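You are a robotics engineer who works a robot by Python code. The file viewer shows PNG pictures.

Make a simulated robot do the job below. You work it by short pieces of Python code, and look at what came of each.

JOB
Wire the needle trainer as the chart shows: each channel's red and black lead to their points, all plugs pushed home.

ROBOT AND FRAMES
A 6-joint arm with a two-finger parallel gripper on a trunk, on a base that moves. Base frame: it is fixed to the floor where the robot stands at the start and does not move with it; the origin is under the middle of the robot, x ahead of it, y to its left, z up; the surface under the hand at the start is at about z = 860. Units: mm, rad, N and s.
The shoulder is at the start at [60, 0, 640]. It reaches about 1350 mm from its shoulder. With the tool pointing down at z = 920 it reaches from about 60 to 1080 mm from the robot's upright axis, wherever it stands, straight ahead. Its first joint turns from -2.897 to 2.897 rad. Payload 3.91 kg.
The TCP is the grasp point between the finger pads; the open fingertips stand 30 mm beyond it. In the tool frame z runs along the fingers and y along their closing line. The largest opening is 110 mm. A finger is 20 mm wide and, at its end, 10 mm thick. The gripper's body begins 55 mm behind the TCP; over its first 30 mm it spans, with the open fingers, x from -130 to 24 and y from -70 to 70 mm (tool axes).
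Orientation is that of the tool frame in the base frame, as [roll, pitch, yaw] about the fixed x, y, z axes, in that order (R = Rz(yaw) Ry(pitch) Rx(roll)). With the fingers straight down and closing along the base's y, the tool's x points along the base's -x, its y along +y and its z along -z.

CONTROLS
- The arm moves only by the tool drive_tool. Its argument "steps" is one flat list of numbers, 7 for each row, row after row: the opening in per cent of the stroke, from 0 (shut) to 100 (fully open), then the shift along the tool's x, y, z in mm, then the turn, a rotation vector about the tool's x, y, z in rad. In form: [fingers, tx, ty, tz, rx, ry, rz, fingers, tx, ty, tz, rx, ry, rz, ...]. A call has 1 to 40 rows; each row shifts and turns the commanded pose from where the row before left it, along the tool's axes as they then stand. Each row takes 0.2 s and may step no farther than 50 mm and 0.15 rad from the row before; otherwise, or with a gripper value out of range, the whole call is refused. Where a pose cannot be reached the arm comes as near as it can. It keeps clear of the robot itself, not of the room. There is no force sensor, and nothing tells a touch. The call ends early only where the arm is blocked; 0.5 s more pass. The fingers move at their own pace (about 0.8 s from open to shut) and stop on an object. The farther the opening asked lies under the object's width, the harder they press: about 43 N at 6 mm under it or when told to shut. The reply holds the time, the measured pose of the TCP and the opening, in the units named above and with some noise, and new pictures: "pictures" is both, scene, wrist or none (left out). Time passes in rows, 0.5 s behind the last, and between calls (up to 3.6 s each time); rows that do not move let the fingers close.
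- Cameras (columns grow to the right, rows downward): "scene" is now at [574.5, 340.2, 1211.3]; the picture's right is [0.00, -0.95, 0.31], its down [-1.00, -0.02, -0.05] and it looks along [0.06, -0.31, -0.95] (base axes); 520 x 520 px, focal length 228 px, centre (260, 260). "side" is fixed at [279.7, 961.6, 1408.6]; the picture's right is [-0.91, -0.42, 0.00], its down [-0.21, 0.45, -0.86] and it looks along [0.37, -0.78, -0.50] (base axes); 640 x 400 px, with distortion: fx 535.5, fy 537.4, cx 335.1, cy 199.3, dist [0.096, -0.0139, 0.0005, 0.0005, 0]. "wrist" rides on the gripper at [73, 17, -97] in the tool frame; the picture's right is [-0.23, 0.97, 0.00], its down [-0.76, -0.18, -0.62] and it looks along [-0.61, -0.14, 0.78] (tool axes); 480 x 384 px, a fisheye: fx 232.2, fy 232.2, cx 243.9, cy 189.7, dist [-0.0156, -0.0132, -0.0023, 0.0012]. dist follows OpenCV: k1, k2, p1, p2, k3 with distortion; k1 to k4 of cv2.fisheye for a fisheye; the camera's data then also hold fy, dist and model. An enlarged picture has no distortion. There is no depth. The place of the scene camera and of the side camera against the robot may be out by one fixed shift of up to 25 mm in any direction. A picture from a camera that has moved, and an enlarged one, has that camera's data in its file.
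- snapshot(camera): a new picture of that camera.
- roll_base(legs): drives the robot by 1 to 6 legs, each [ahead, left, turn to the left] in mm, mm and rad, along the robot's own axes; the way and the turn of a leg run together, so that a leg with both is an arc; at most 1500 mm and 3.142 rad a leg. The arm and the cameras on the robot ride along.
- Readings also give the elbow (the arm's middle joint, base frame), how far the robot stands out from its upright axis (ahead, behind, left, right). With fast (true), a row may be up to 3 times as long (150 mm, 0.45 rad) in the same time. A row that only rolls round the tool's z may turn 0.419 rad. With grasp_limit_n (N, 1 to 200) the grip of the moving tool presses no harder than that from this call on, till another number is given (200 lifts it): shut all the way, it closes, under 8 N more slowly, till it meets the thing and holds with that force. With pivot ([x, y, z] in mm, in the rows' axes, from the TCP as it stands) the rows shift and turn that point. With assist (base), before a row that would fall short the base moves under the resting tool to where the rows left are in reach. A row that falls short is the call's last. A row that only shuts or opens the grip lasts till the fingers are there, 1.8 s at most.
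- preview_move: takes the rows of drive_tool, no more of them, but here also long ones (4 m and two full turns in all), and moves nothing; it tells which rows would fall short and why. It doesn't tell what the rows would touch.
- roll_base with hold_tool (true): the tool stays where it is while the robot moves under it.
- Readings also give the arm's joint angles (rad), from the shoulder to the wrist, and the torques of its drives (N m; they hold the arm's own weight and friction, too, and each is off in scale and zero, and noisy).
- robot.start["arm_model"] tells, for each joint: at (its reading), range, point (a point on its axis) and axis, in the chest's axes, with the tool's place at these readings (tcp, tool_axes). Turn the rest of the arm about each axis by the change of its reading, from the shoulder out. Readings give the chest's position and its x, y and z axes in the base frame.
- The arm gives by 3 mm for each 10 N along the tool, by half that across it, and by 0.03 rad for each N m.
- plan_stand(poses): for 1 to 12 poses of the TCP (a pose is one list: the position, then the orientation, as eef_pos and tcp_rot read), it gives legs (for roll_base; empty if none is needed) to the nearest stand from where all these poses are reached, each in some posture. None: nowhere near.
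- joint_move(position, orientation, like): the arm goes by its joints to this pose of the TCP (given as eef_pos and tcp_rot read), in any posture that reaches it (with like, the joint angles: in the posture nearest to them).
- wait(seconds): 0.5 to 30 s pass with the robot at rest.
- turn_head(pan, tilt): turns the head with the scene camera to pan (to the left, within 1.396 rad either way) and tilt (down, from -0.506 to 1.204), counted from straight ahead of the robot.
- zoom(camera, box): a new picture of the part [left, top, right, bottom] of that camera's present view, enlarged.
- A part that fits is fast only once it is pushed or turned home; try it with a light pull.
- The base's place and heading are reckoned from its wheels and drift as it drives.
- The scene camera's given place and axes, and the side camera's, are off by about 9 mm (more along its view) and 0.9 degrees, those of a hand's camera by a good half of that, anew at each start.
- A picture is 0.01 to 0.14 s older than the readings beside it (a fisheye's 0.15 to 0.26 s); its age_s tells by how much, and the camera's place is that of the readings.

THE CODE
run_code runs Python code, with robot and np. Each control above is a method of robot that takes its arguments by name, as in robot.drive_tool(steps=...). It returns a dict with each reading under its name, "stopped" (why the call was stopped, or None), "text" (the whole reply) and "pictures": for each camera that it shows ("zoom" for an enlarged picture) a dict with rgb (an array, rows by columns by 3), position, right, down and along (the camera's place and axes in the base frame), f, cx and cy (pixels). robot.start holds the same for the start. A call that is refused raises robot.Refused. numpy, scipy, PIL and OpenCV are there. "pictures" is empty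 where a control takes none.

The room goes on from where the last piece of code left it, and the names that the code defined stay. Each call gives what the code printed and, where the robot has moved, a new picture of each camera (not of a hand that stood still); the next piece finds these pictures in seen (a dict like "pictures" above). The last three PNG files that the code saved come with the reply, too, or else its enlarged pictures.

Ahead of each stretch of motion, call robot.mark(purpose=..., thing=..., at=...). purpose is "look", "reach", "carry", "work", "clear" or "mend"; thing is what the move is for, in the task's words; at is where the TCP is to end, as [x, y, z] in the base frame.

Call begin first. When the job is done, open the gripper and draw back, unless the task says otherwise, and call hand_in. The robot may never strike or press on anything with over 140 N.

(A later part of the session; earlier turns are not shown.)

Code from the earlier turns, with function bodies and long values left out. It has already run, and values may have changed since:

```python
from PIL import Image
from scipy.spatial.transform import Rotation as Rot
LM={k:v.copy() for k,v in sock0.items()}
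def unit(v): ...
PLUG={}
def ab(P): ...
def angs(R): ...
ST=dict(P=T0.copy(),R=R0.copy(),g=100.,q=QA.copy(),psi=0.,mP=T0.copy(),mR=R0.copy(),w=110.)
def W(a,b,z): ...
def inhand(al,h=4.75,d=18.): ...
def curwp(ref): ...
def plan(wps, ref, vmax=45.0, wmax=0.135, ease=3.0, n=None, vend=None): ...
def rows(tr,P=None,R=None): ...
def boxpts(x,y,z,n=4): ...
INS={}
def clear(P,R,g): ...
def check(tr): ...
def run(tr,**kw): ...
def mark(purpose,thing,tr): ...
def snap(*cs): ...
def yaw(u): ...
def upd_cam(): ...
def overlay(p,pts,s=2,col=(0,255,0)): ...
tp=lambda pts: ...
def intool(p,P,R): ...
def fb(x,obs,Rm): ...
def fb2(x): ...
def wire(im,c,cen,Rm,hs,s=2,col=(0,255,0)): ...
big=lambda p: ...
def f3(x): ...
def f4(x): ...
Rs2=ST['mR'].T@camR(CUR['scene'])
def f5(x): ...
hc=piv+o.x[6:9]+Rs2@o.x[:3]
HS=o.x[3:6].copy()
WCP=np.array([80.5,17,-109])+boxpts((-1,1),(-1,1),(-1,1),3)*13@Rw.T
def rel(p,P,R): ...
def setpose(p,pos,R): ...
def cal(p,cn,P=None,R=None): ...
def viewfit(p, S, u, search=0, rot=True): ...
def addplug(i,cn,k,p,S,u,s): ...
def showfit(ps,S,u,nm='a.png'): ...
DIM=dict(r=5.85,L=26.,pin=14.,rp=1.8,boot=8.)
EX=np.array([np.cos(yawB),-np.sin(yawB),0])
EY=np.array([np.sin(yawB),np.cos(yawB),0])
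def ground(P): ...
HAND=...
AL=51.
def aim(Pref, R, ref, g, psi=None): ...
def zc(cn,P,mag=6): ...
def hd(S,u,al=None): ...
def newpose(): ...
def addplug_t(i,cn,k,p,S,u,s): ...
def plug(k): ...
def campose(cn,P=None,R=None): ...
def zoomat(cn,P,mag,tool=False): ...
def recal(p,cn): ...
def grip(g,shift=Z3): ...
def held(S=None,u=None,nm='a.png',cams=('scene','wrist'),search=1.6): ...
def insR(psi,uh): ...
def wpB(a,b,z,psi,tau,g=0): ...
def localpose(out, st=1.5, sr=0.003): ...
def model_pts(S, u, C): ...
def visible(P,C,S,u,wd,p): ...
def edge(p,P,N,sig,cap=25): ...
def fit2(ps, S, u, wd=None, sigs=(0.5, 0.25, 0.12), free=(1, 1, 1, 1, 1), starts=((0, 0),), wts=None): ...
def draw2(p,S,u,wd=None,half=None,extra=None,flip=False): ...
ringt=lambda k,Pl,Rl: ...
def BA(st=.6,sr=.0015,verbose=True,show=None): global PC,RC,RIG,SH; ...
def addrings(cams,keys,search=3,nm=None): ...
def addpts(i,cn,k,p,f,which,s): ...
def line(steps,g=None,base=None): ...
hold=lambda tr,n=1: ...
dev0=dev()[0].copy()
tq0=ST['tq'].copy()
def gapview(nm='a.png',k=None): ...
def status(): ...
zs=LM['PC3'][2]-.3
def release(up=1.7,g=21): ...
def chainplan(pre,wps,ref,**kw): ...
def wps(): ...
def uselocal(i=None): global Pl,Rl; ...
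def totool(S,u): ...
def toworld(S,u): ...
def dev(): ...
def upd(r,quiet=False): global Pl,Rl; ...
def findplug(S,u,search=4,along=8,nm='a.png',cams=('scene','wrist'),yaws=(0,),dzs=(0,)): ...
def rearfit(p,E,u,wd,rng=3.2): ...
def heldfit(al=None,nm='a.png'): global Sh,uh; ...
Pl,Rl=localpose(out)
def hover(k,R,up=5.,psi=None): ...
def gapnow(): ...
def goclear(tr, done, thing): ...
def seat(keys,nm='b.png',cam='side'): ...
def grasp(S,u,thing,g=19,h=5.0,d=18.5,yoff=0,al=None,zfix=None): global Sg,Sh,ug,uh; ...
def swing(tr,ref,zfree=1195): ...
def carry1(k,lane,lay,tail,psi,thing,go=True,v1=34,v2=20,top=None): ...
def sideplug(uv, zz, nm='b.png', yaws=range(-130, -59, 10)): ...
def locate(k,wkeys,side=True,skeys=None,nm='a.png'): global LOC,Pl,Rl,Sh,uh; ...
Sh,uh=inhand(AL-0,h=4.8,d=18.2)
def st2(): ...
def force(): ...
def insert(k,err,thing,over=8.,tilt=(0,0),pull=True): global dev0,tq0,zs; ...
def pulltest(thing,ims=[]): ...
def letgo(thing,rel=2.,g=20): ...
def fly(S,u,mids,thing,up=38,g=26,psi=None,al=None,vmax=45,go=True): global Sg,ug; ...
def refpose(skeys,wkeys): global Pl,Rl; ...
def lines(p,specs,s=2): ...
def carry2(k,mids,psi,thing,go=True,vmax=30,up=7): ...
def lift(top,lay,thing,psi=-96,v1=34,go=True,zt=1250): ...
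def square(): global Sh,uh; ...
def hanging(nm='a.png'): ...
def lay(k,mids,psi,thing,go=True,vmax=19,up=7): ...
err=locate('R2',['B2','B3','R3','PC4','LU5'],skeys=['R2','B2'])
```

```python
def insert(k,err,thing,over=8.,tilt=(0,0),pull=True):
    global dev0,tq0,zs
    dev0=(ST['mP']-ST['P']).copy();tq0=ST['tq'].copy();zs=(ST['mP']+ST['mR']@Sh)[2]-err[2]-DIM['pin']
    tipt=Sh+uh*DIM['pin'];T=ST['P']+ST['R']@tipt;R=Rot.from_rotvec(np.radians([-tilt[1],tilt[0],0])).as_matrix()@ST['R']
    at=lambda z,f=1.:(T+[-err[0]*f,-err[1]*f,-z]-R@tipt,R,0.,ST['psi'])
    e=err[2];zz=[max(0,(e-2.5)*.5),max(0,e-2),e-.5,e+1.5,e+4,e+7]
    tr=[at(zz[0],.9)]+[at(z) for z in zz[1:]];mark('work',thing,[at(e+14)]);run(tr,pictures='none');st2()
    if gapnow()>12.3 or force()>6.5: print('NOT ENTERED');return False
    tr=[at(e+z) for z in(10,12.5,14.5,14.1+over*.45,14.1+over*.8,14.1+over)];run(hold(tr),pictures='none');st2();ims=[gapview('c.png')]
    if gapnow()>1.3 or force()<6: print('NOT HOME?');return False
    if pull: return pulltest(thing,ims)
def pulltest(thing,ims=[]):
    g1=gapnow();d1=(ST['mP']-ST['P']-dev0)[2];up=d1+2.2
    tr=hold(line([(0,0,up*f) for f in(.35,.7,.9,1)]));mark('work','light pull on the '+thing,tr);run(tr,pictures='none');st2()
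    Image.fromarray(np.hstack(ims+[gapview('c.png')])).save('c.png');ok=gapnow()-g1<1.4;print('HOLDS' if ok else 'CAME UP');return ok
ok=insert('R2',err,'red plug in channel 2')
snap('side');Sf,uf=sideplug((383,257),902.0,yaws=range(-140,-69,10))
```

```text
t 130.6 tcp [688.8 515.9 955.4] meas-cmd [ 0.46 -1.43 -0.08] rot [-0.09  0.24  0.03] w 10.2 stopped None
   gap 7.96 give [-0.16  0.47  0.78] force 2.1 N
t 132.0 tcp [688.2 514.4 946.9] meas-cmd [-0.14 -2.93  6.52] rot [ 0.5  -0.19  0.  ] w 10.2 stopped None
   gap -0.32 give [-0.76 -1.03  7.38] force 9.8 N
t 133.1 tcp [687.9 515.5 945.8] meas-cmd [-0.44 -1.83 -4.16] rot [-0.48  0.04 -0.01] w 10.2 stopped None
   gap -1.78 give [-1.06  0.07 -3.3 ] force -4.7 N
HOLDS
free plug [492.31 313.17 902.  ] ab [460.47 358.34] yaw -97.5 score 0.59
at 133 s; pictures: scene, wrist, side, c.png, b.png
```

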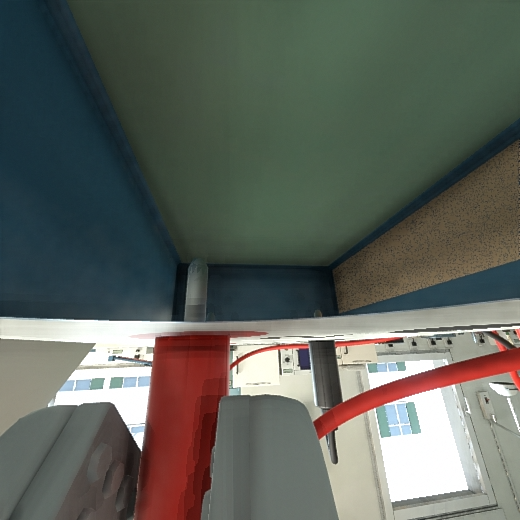

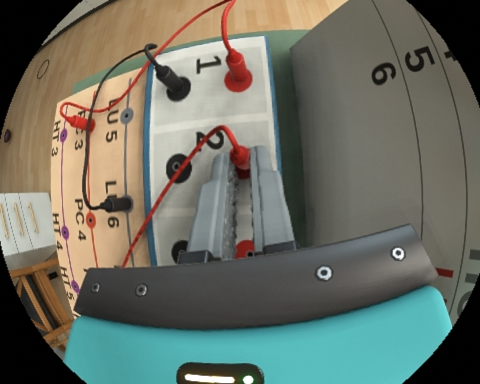

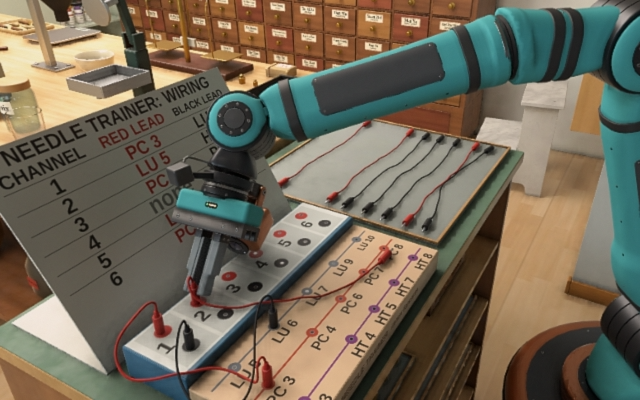

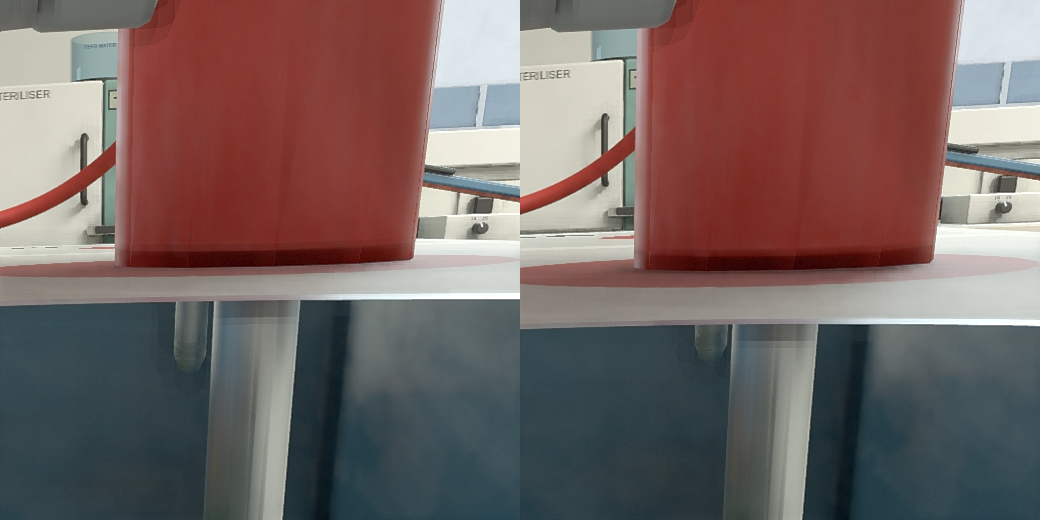

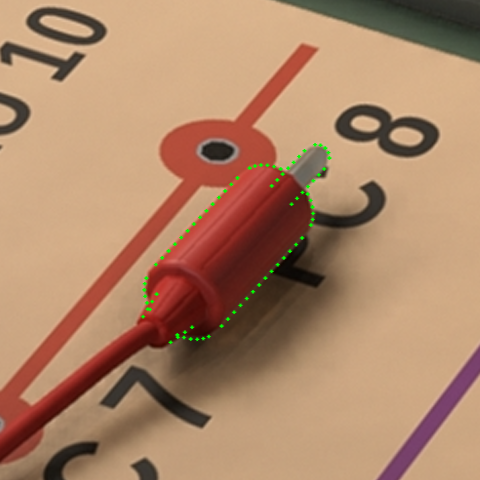

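```python
INS['R2']=1;letgo('red plug in channel 2')
tr=fly(Sf,uf,[wpB(555,475,1010,-88,0,24)],'other plug of the red lead of channel 2',up=32,psi=-92)
snap('scene','wrist');refpose(['LU10','LU9','PC8','HT8'],['PC6','HT7'])
S,u=findplug(Sf,uf,search=3,along=4,yaws=(-6,0))
```

```text
t 134.9 tcp [689.8 502.2 984. ] meas-cmd [ 1.09 -2.49 -1.45] rot [-0.14  0.1  -0.09] w 22.3 stopped None
17 rows; max step 28.5 mm 0.131 rad; joint margin 0.06 at (16, 4); max dq 0.13 {'body': (50.9, 0), 'head': (59.1, 0), 'cam': (49.4, 16), 'wrist': (70.8, 0), 'fing': (23.9, 0)}
t 138.4 tcp [494.4 346.8 956.6] meas-cmd [ 0.35 -3.87  0.95] rot [ 0.06 -0.2   0.08] w 28.3 stopped None
[('s', 'PC8', [-0.4, -2.0]), ('w', 'HT7', [-0.6, -1.1])]
local corr [0.8  1.33 0.04] [ 0.33  0.1  -0.1 ] res [1.9 1.9]
plug [492.55 312.66 901.56] ab [460.76 357.85] yaw -97.0 pitch -0.1 score 0.58 mid z 901.58 | h -28.26 d 18.89 y -0.18 pitch 0.3 yaw -5.0
at 138 s; pictures: scene, wrist, side, a.png
```

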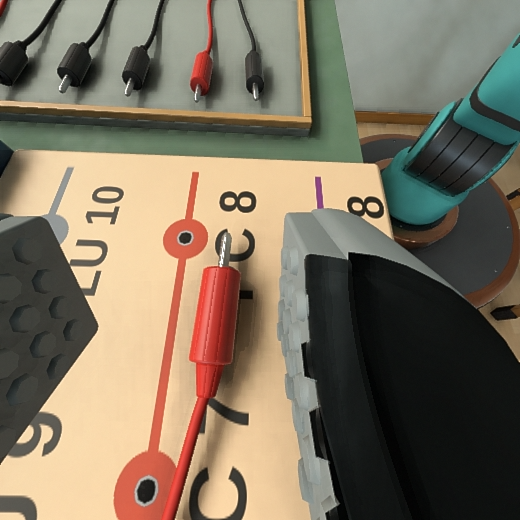

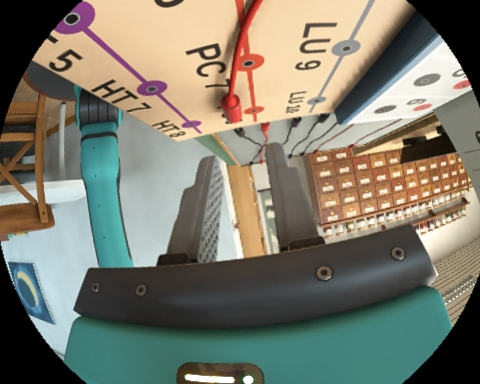

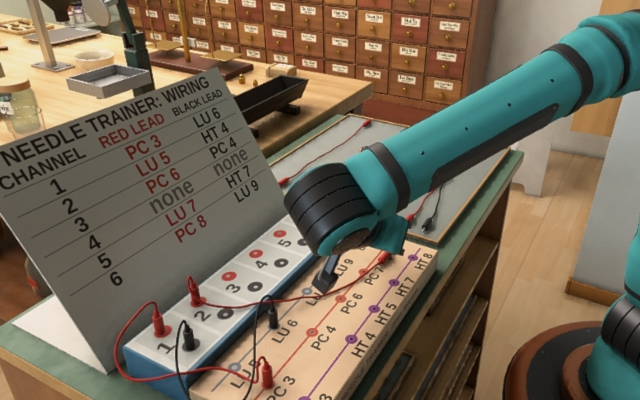

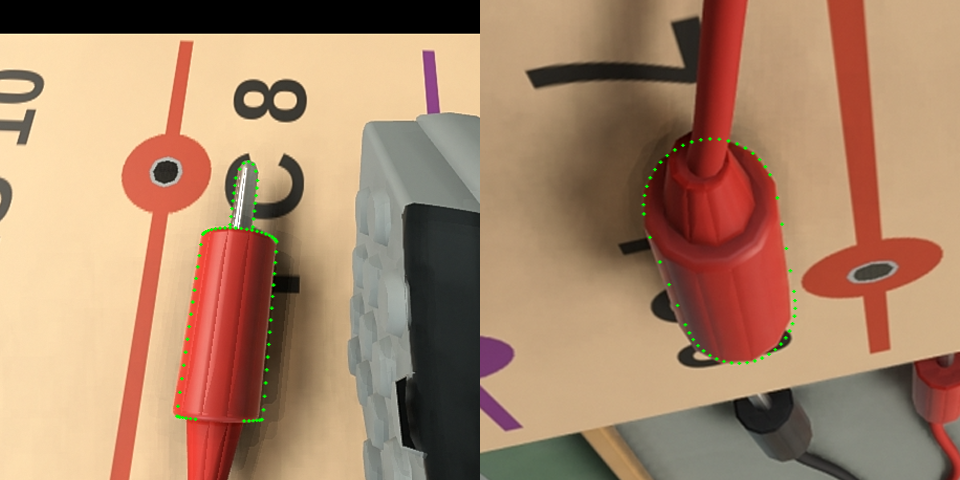

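```python
def yawto(S,u,psi):
    v=np.array([np.cos(np.radians(psi)),np.sin(np.radians(psi)),0]);return S-unit(u)*17+v*17,v
grasp(*yawto(S,u,-95),'other plug of the red lead of channel 2',g=18);square()
Image.open('a.png').save('b.png')
assert 9.8<ST['w']<11.6
tr=carry2('LU5',[(485,435,1025,-93,-18),(585,590,1140,-100,28),(615,745,1088,-108,None),(585,775,1015,-116,None),(556,718,968,-121,None),(533,668,936,-122,None)],-122,'red lead of channel 2 to LU 5')
snap('scene','wrist','side');err=locate('LU5',['B2','B3','R3','HT3'],skeys=['LU5'])
```

```text
6 rows; max step 9.3 mm 0.023 rad; joint margin 0.05 at (1, 4); max dq 0.02 {'body': (41.2, 5), 'head': (92.7, 5), 'cam': (15.6, 5), 'wrist': (53.4, 5), 'fing': (-0.8, 5)}
t 140.9 tcp [497.3 348.1 922.5] meas-cmd [ 2.22 -2.43  0.25] rot [-0.17  0.04 -0.22] w 10.8 stopped None
rear h 6.35 d 18.50 y 0.06 pitch -0.0 yaw 0.0 0.83 
held h 6.32 d 18.15 y 0.06 pitch 0.3 yaw 0.1 0.71
33 rows; max step 29.8 mm 0.131 rad; joint margin 0.08 at (1, 4); max dq 0.09 {'body': (45.2, 0), 'head': (18.4, 28), 'cam': (19.9, 0), 'wrist': (57.4, 0), 'fing': (2.8, 0)}
t 147.6 tcp [572.1 583.8 950.3] meas-cmd [ 0.35 -2.83 -1.76] rot [-0.28  0.02 -0.18] w 10.8 stopped None
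[('s', 'LU5', [0.3, -0.8]), ('w', 'B2', [0.2, -0.5]), ('w', 'R3', [0.0, -0.3]), ('w', 'HT3', [0.5, -0.7])]
local corr [-0.46  0.76  0.11] [-0.16 -0.03  0.  ] res [0.6 1.4 0.6 0.8]
side score 0.72
scene 0.86 rear 0.71 joint: h 6.38 d 18.51 y 0.14 pitch 1.0 yaw 0.3 res [1.6 1.1 0.3 3.7 3.5]
tip-socket [-2.42 -0.28  4.68] axis deg [-0.11 -1.  ]
at 148 s; pictures: scene, wrist, side, b.png, a.png
```

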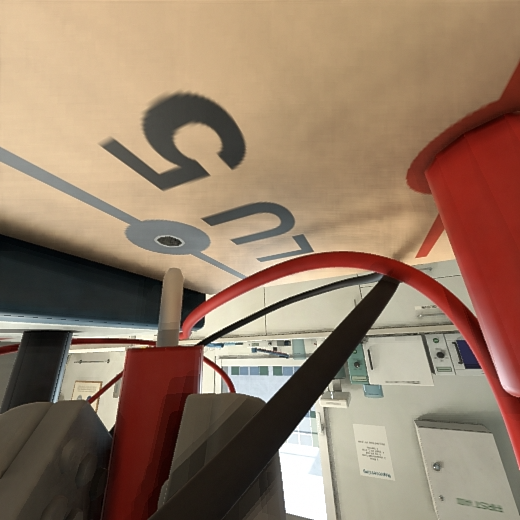

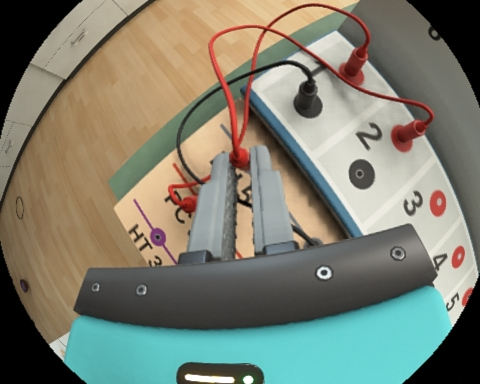

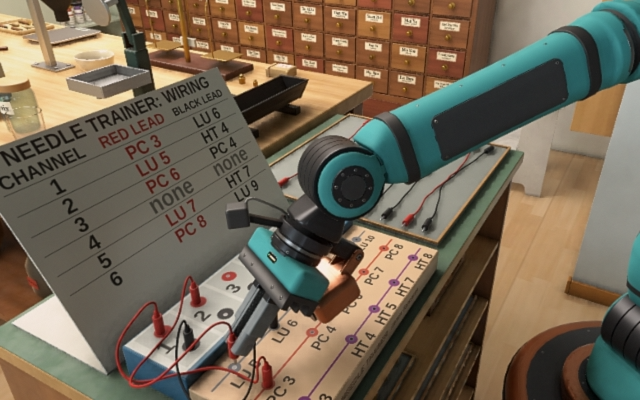

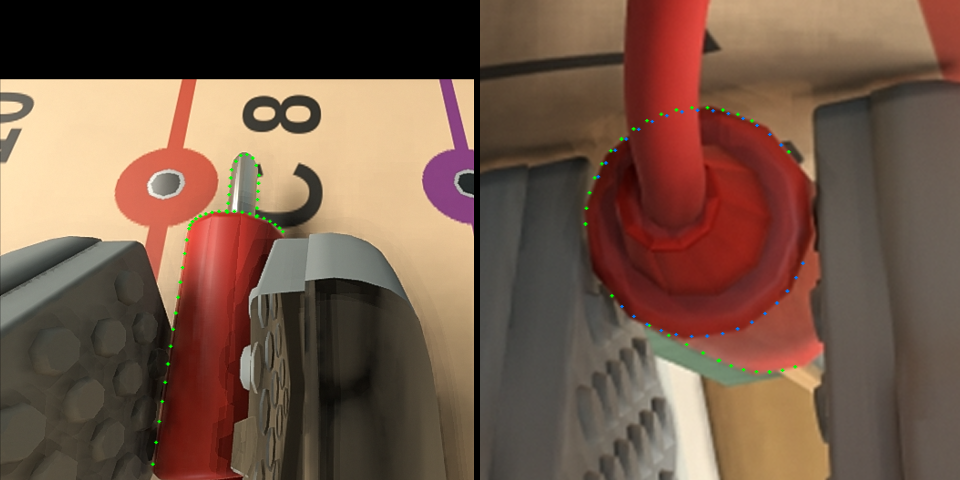

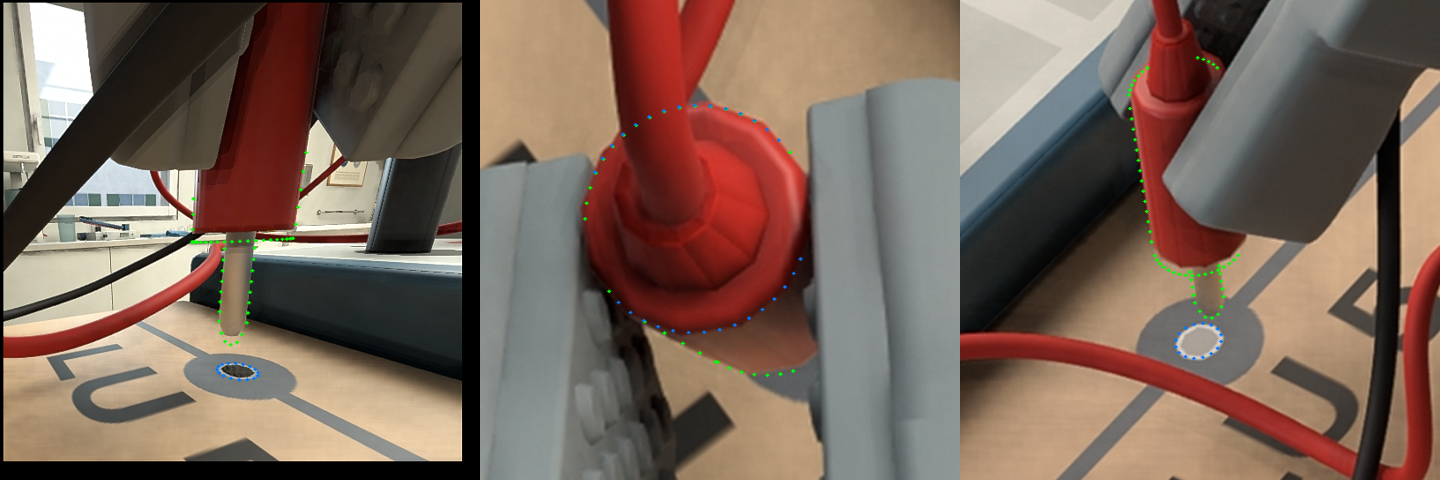

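```python
Sh,uh=inhand(AL,h=6.35,d=17.5);err=locate('LU5',['B2','R3','HT3'],skeys=['LU5'])
```

```text
[('s', 'LU5', [0.3, -0.8]), ('w', 'B2', [0.2, -0.5]), ('w', 'R3', [0.0, -0.3]), ('w', 'HT3', [0.5, -0.7])]
local corr [-0.46  0.76  0.11] [-0.16 -0.03  0.  ] res [0.6 1.4 0.6 0.8]
side score 0.71
scene 1.11 rear 0.73 joint: h 6.42 d 17.40 y 0.21 pitch 0.3 yaw 0.1 res [0.6 0.2 0.1 0.7 0.6]
tip-socket [-2.27 -0.04  5.79] axis deg [ 0.14 -0.39]
at 148 s; pictures: a.png
```

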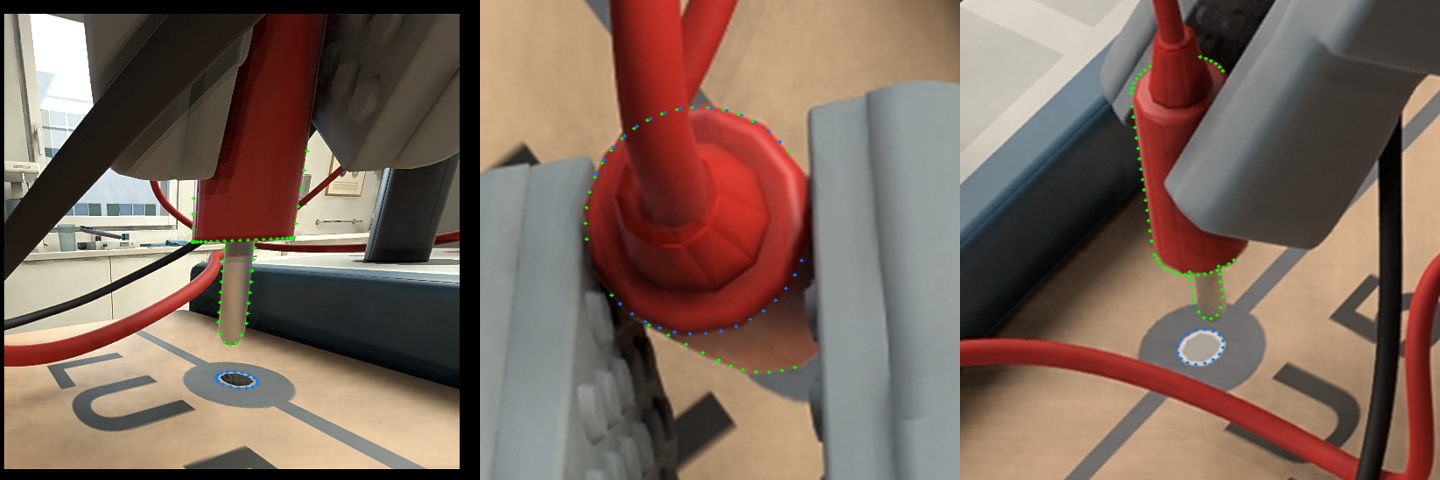

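```python
HAND['head']=hc+boxpts((-1,1),(-1,1),(-1,1),9)*HS@Rs2.T;HAND['body']=boxpts((-24,24),(-60,60),(-150,-55),8)
c=clear(Pl-err-[0,0,14.1],Rl,10);print(c);assert min(c.values())>2
ok=insert('LU5',err,'red plug in LU 5')
```

```text
{'body': np.float64(26.115634521304322), 'head': np.float64(12.042941257943198), 'cam': np.float64(115.30169460821624), 'wrist': np.float64(113.96172652692948), 'fing': np.float64(4.383363213882262)}
t 149.2 tcp [575.  584.  940.3] meas-cmd [ 0.98 -2.67  1.02] rot [-0.03 -0.01 -0.1 ] w 10.8 stopped None
   gap 9.97 give [0.63 0.16 2.79] force 1.7 N
t 150.6 tcp [574.4 583.  929.4] meas-cmd [ 0.38 -3.67  5.22] rot [ 0.48 -0.6  -0.29] w 10.8 stopped None
   gap -0.66 give [ 0.03 -0.84  6.99] force 12.6 N
t 151.7 tcp [574.7 584.9 930.2] meas-cmd [ 0.68 -1.77 -3.16] rot [-0.4  -0.06 -0.35] w 10.8 stopped None
   gap -0.23 give [ 0.33  1.06 -1.4 ] force -1.8 N
HOLDS
at 152 s; pictures: scene, wrist, side, c.png
```

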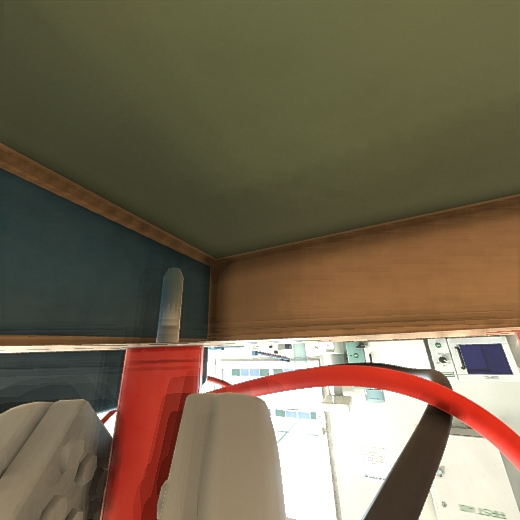

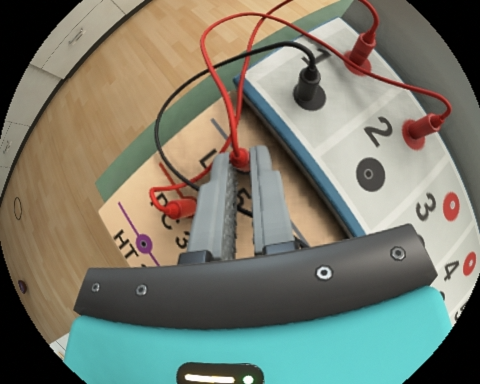

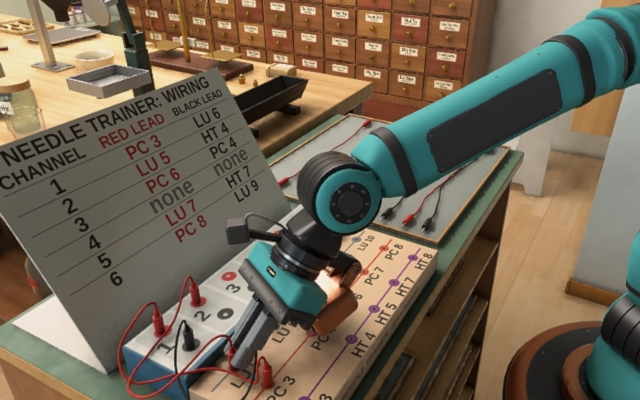

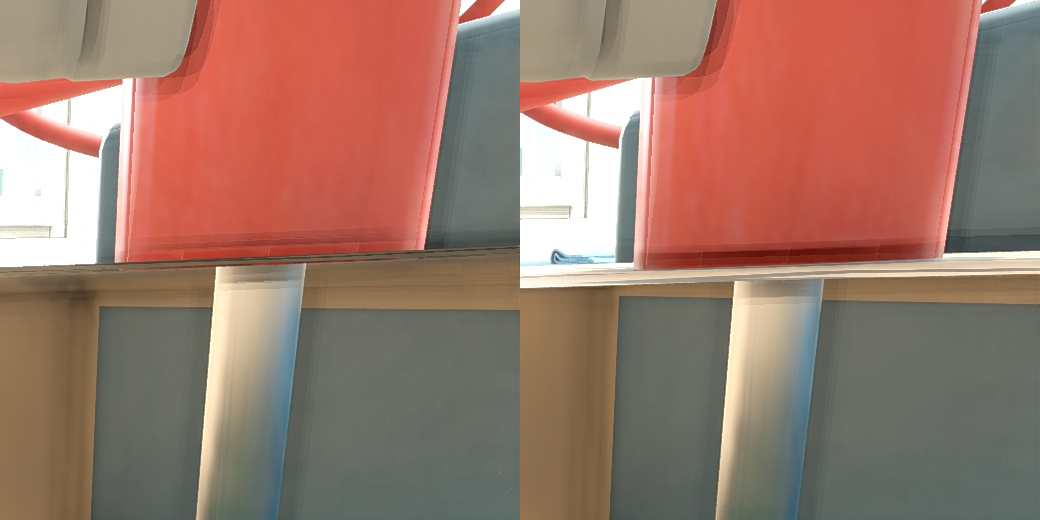

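```python
INS['LU5']=1
snap('side');Image.fromarray(big(zc('side',W(520,20,870),3.3))).save('a.png');Image.fromarray(big(zc('side',W(470,30,870),6))).save('b.png')
a=np.radians(51);print('camera reach behind A',((np.array([10,0,30.])-WCP)@np.array([-np.cos(a),0,np.sin(a)])).max())
for k in PLUG:
    if k+'S' in LM: print(k,ab(LM[k+'S'])[:2].round(0),end='; ')
```

```text
camera reach behind A 167.18332836075237
f1 [ 767. -178.]; f2 [ 701. -174.]; f3 [ 677. -174.]; f4 [ 648. -175.]; f5 [ 604. -173.]; f6 [ 569. -175.]; f7 [ 529. -175.]; f8 [ 482. -173.]; f9 [ 450. -174.]; n2 [705. 223.]; n3 [681. 222.]; n4 [652. 220.]; n5 [615. 224.]; n6 [574. 221.]; n7 [533. 222.]; n8 [490. 224.]; n9 [454. 223.]; xa [ 812. -123.]; xb [433.  -9.];
at 152 s; pictures: a.png, b.png
```

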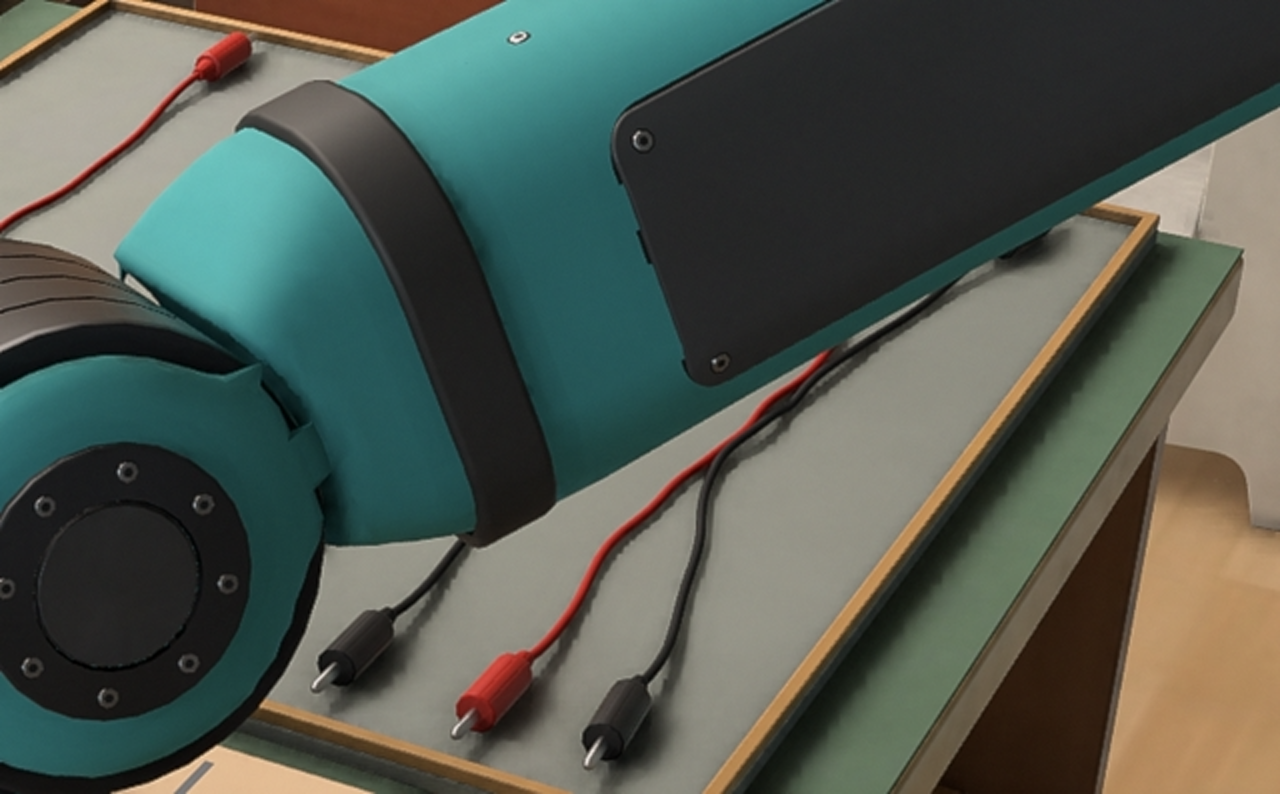

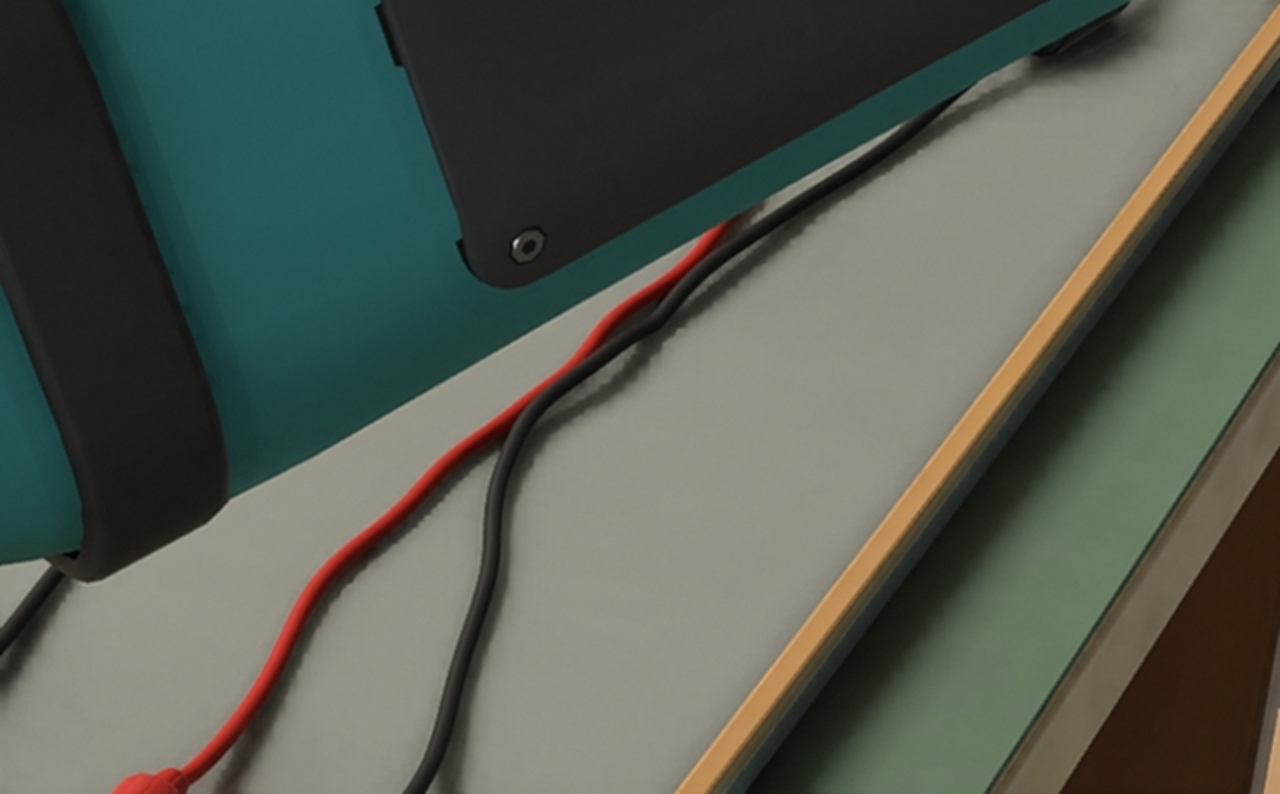

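```python
letgo('red plug in LU 5',g=18)
S,u=plug('f9');S=S+EY*5
tr=fly(S,u,[wpB(490,520,1020,-112,25,22),wpB(455,120,1000,-100,-30,26)],'plug of the black lead for channel 2')
snap('scene','wrist','side');seat(['R2','LU5'])
S,u=findplug(S,u,search=6,along=8,dzs=(0,),yaws=(-16,-8,0,8))
```

```text
t 153.5 tcp [567.3 573.7 967.4] meas-cmd [-0.04 -2.16 -1.41] rot [-0.06 -0.16  0.18] w 19.7 stopped None
25 rows; max step 42.9 mm 0.116 rad; joint margin 0.20 at (0, 5); max dq 0.14 {'body': (70.8, 0), 'head': (43.1, 0), 'cam': (55.8, 24), 'wrist': (122.2, 24), 'fing': (22.3, 0)}
t 159.4 tcp [ 436.9 -177.3  932.6] meas-cmd [ 0.93 -3.92  1.43] rot [ 0.08  0.16 -0.05] w 27.3 stopped None
R2 shoulder above ring -0.2 (side 0.4, score 0.52)
LU5 shoulder above ring -0.7 (side -0.0, score 0.65)
plug [ 431.04 -212.49  871.1 ] ab [ 449.21 -170.76] yaw -107.7 pitch 0.1 score 0.54 mid z 871.07 | h -34.85 d 18.67 y 1.16 pitch 0.2 yaw -11.4
at 159 s; pictures: scene, wrist, side, b.png, a.png
```

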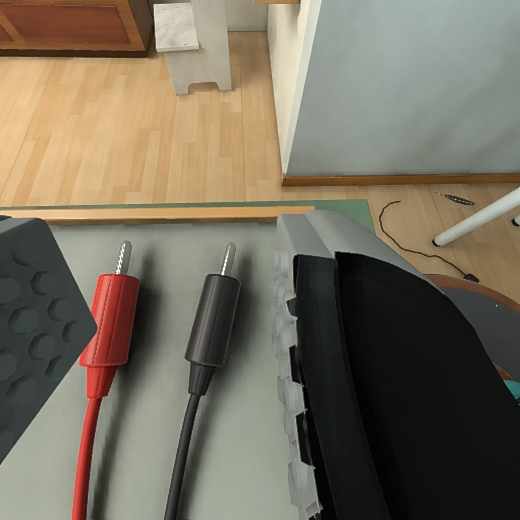

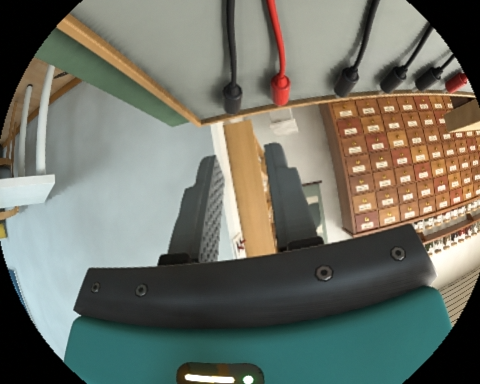

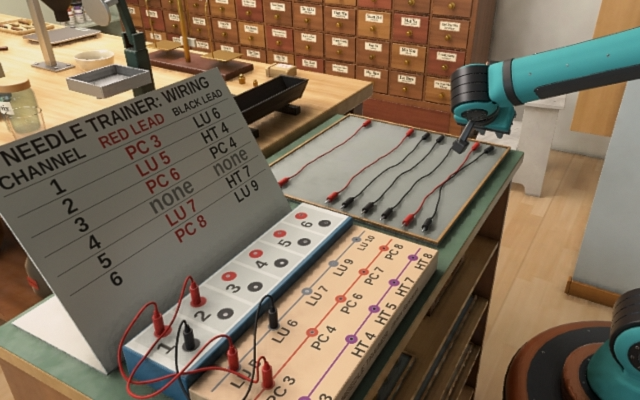

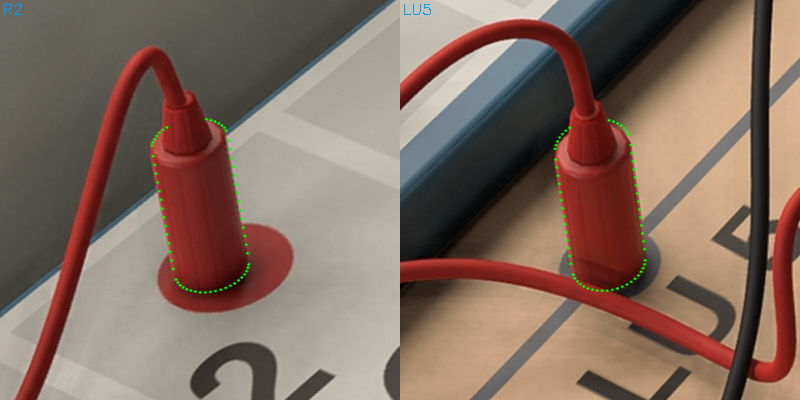

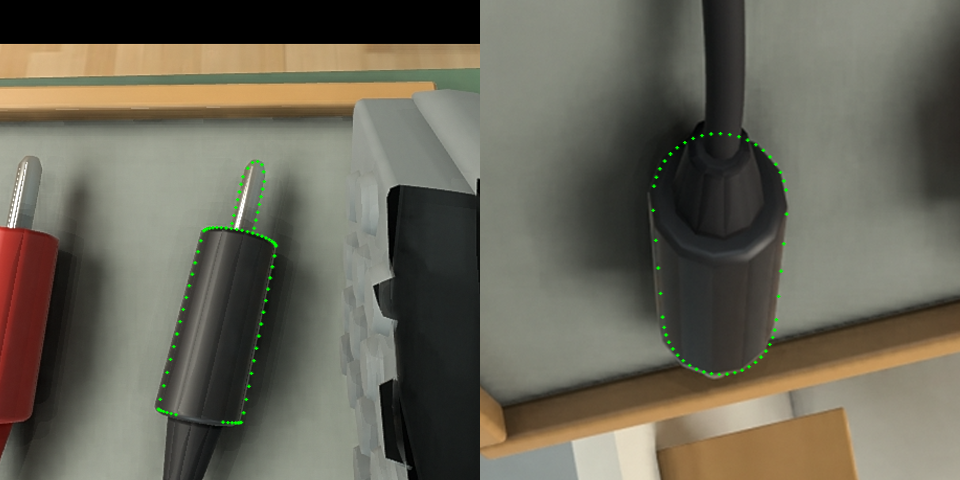

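```python
grasp(S+[0,0,.3],u,'plug of the black lead for channel 2',g=17);square()
assert 9.8<ST['w']<11.6
tr=lift([(458,-98,1005,-105,-38),(460,30,1130,-102,-12),(464,160,1200,-100,18),(470,260,1245,-97,36)],(478,330),'black lead for channel 2')
```

```text
7 rows; max step 10.3 mm 0.084 rad; joint margin 0.31 at (6, 2); max dq 0.06 {'body': (41.3, 6), 'head': (92.6, 6), 'cam': (16.2, 6), 'wrist': (82.3, 6), 'fing': (-1.2, 6)}
t 161.7 tcp [ 441.4 -176.6  893. ] meas-cmd [ 0.51 -1.88  1.41] rot [-0.22  0.31 -0.16] w 10.6 stopped None
rear h 6.85 d 18.50 y 0.24 pitch -0.0 yaw 0.0 0.80 
held h 6.52 d 19.93 y 0.21 pitch -0.5 yaw 0.8 0.66
26 rows; max step 33.5 mm 0.125 rad; joint margin 0.18 at (13, 4); max dq 0.12 {'body': (44.1, 0), 'head': (95.4, 0), 'cam': (18.9, 0), 'wrist': (85.1, 0), 'fing': (1.6, 0)}
t 167.4 tcp [ 505.5  262.3 1287.6] meas-cmd [ 0.66 -1.2   0.47] rot [-0.21  0.09  0.17] w 10.6 stopped None
at 168 s; pictures: scene, wrist, side, a.png
```

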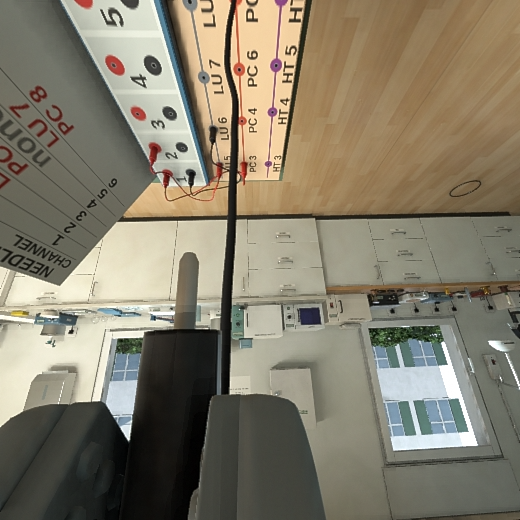

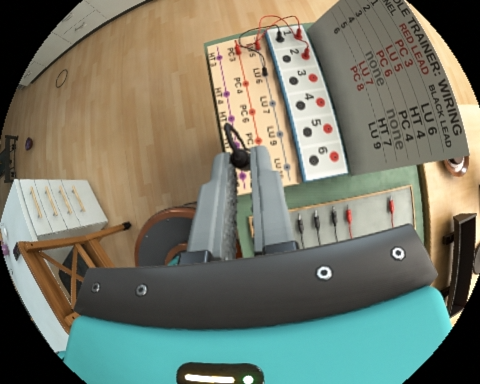

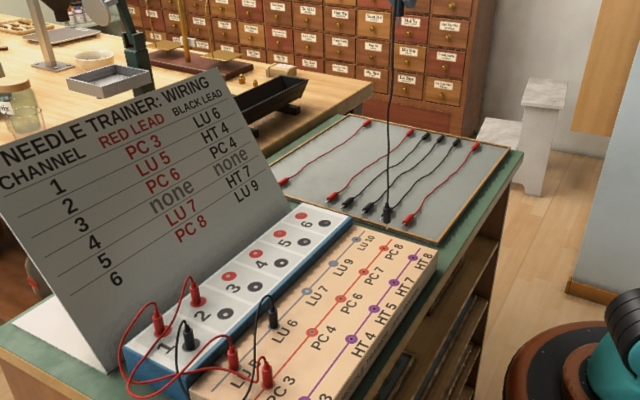

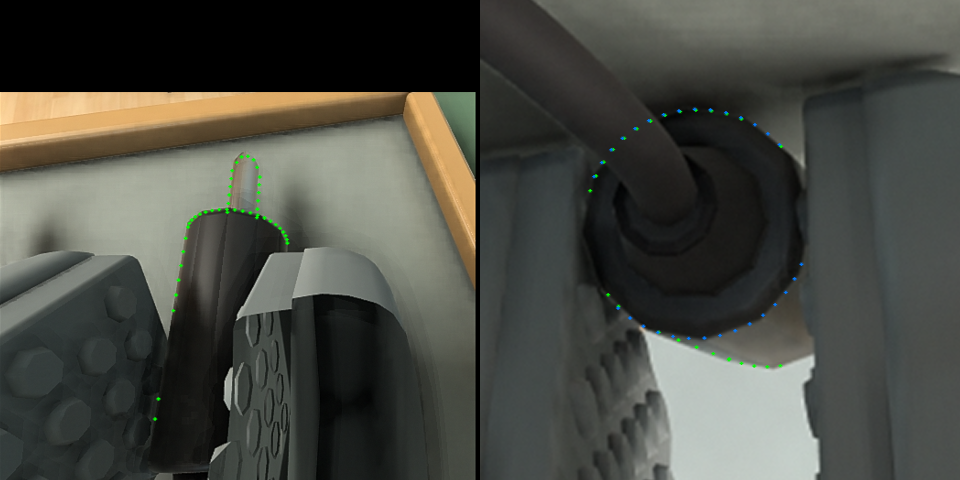

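```python
snap('side','wrist');hanging();
```

```text
hand [ 478.66  328.73 1250.4 ]
at 168 s; pictures: a.png
```

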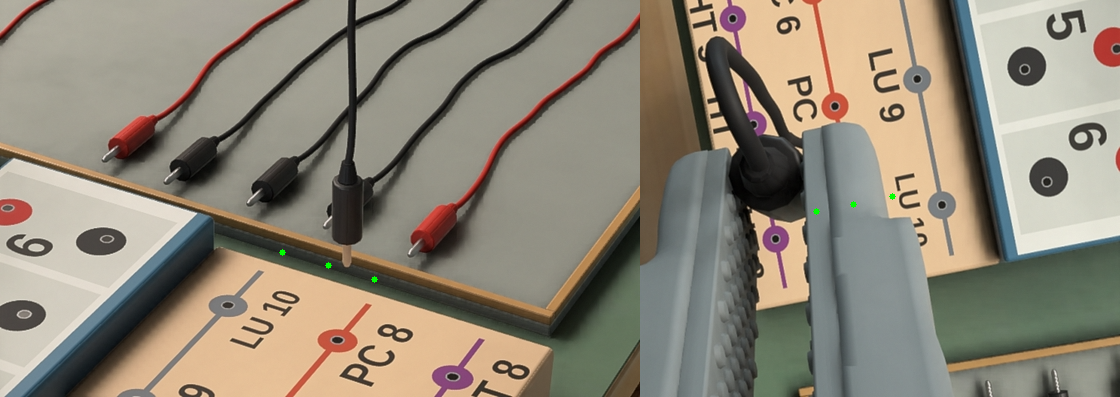

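```python
def refit_d(k):
    # axial position of the held plug from the head view
    global Sh
    p=held(Sh,uh,cams=('scene',))[0];P,N=model_pts(Sh,uh,p['position']);m=visible(P,p['position'],Sh,uh,ST['w'],p)
    e1=np.array([0,1.,0]);s,d,y=max((edge(p,P[m]+uh*d+e1*y,N[m],.15),d,y) for d in np.arange(-2,2.01,.15) for y in np.arange(-.9,1,.15));Sh=Sh+uh*d;print('axial %.2f lateral %.2f score %.2f'%(d,y,s))
def measure(k,wkeys,skeys=None,side=True):
    snap('scene','wrist','side');refit_d(k);return locate(k,wkeys,skeys=skeys,side=side)
tr=lay('B2',[(486,346,1212,-96),(479,392,1160,-94),(484,445,1108,-90),(545,535,1008,-78),(574,584,960,-73)],-72,'black lead to the black socket of channel 2')
err=measure('B2',['R3','PC4','HT4','HT3','PC6'])
```

```text
30 rows; max step 18.7 mm 0.027 rad; joint margin 0.43 at (0, 4); max dq 0.03 {'body': (67.8, 29), 'head': (36.0, 27), 'cam': (142.9, 29), 'wrist': (73.8, 29), 'fing': (26.5, 29)}
t 174.4 tcp [644.2 522.5 967.6] meas-cmd [ 1.29 -1.99 -0.34] rot [-0.43  0.05 -0.1 ] w 10.6 stopped None
axial -0.50 lateral -0.15 score 0.94
[('s', 'B2', [0.3, 1.1]), ('w', 'PC4', [-0.3, -1.0]), ('w', 'HT4', [-0.6, -1.1]), ('w', 'HT3', [-0.5, -0.8]), ('w', 'PC6', [-0.5, -1.1])]
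local corr [-0.49  0.61 -1.09] [ 0.08  0.01 -0.06] res [0.3 0.3 0.1 1.4 1.7]
side score 0.86
scene 0.89 rear 1.06 joint: h 6.67 d 19.29 y 0.09 pitch 0.2 yaw -0.2 res [1.1 0.8 0.4 0.9 0.8]
tip-socket [ 0.28 -0.81  5.69] axis deg [ 0.07 -0.89]
at 174 s; pictures: scene, wrist, side, a.png
```

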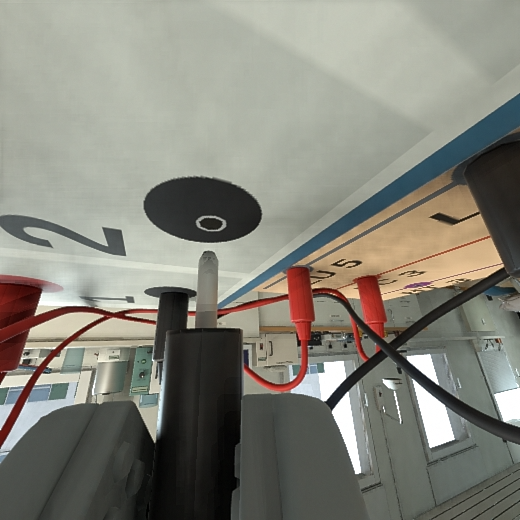

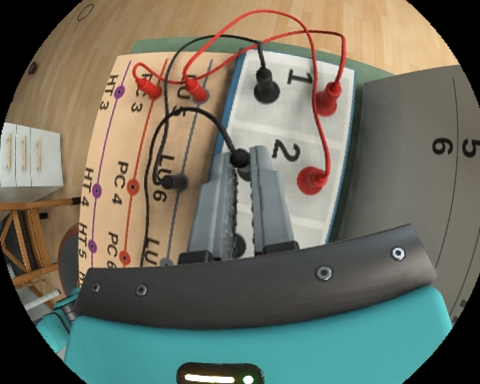

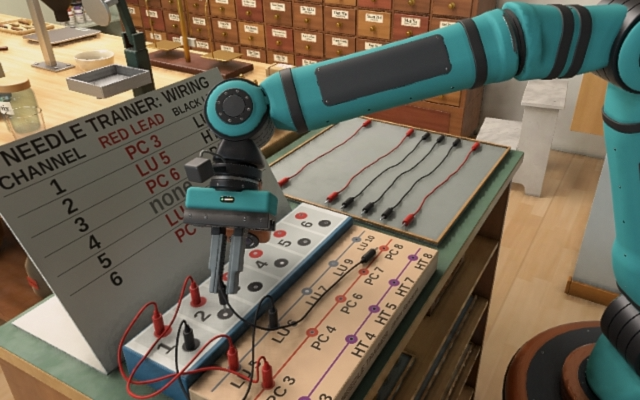

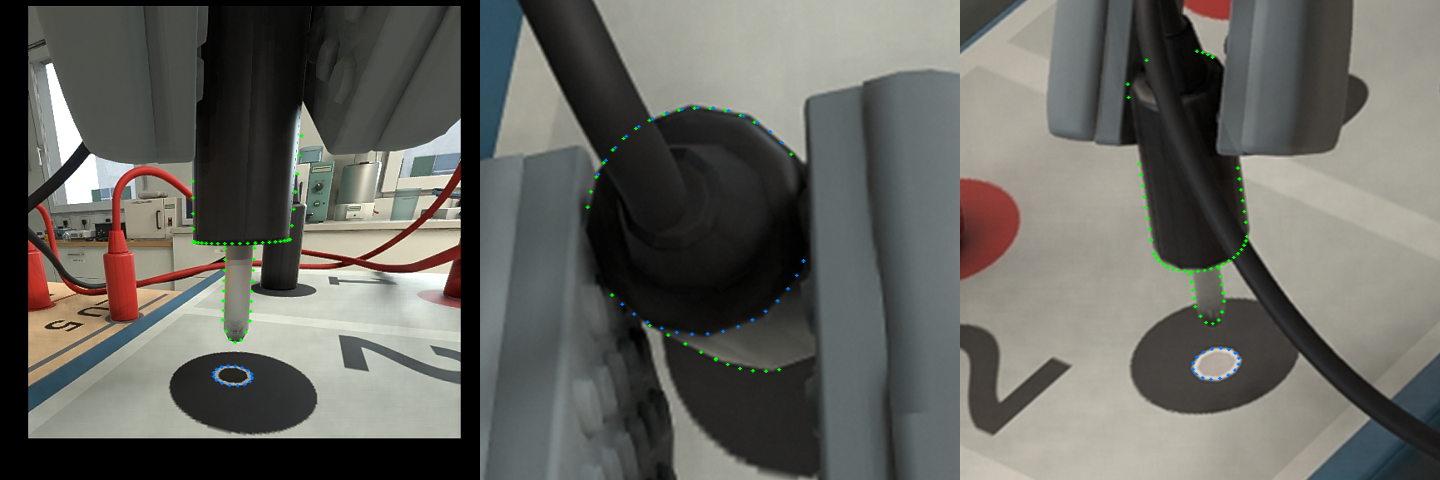

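```python
ok=insert('B2',err,'black plug in channel 2')
snap('side');Sf,uf=sideplug((368,257),902.0,yaws=range(-130,-69,10))
```

```text
t 176.0 tcp [643.4 524.4 956.7] meas-cmd [ 0.77 -0.91  1.44] rot [-0.03 -0.25 -0.31] w 10.6 stopped None
   gap 8.98 give [-0.52  1.09  1.79] force 2.7 N
t 177.4 tcp [644.6 521.4 946.7] meas-cmd [ 1.97 -3.91  6.54] rot [ 0.72 -0.33 -0.05] w 10.6 stopped None
   gap -0.77 give [ 0.68 -1.91  6.89] force 13.5 N
t 178.6 tcp [644.6 524.3 946.8] meas-cmd [ 1.97 -1.01 -2.44] rot [-0.29 -0.2   0.2 ] w 10.6 stopped None
   gap -0.99 give [ 0.68  0.99 -2.1 ] force -3.9 N
HOLDS
free plug [517.37 320.43 902.  ] ab [484.74 367.94] yaw -100.5 score 0.80
at 179 s; pictures: scene, wrist, side, c.png, b.png
```

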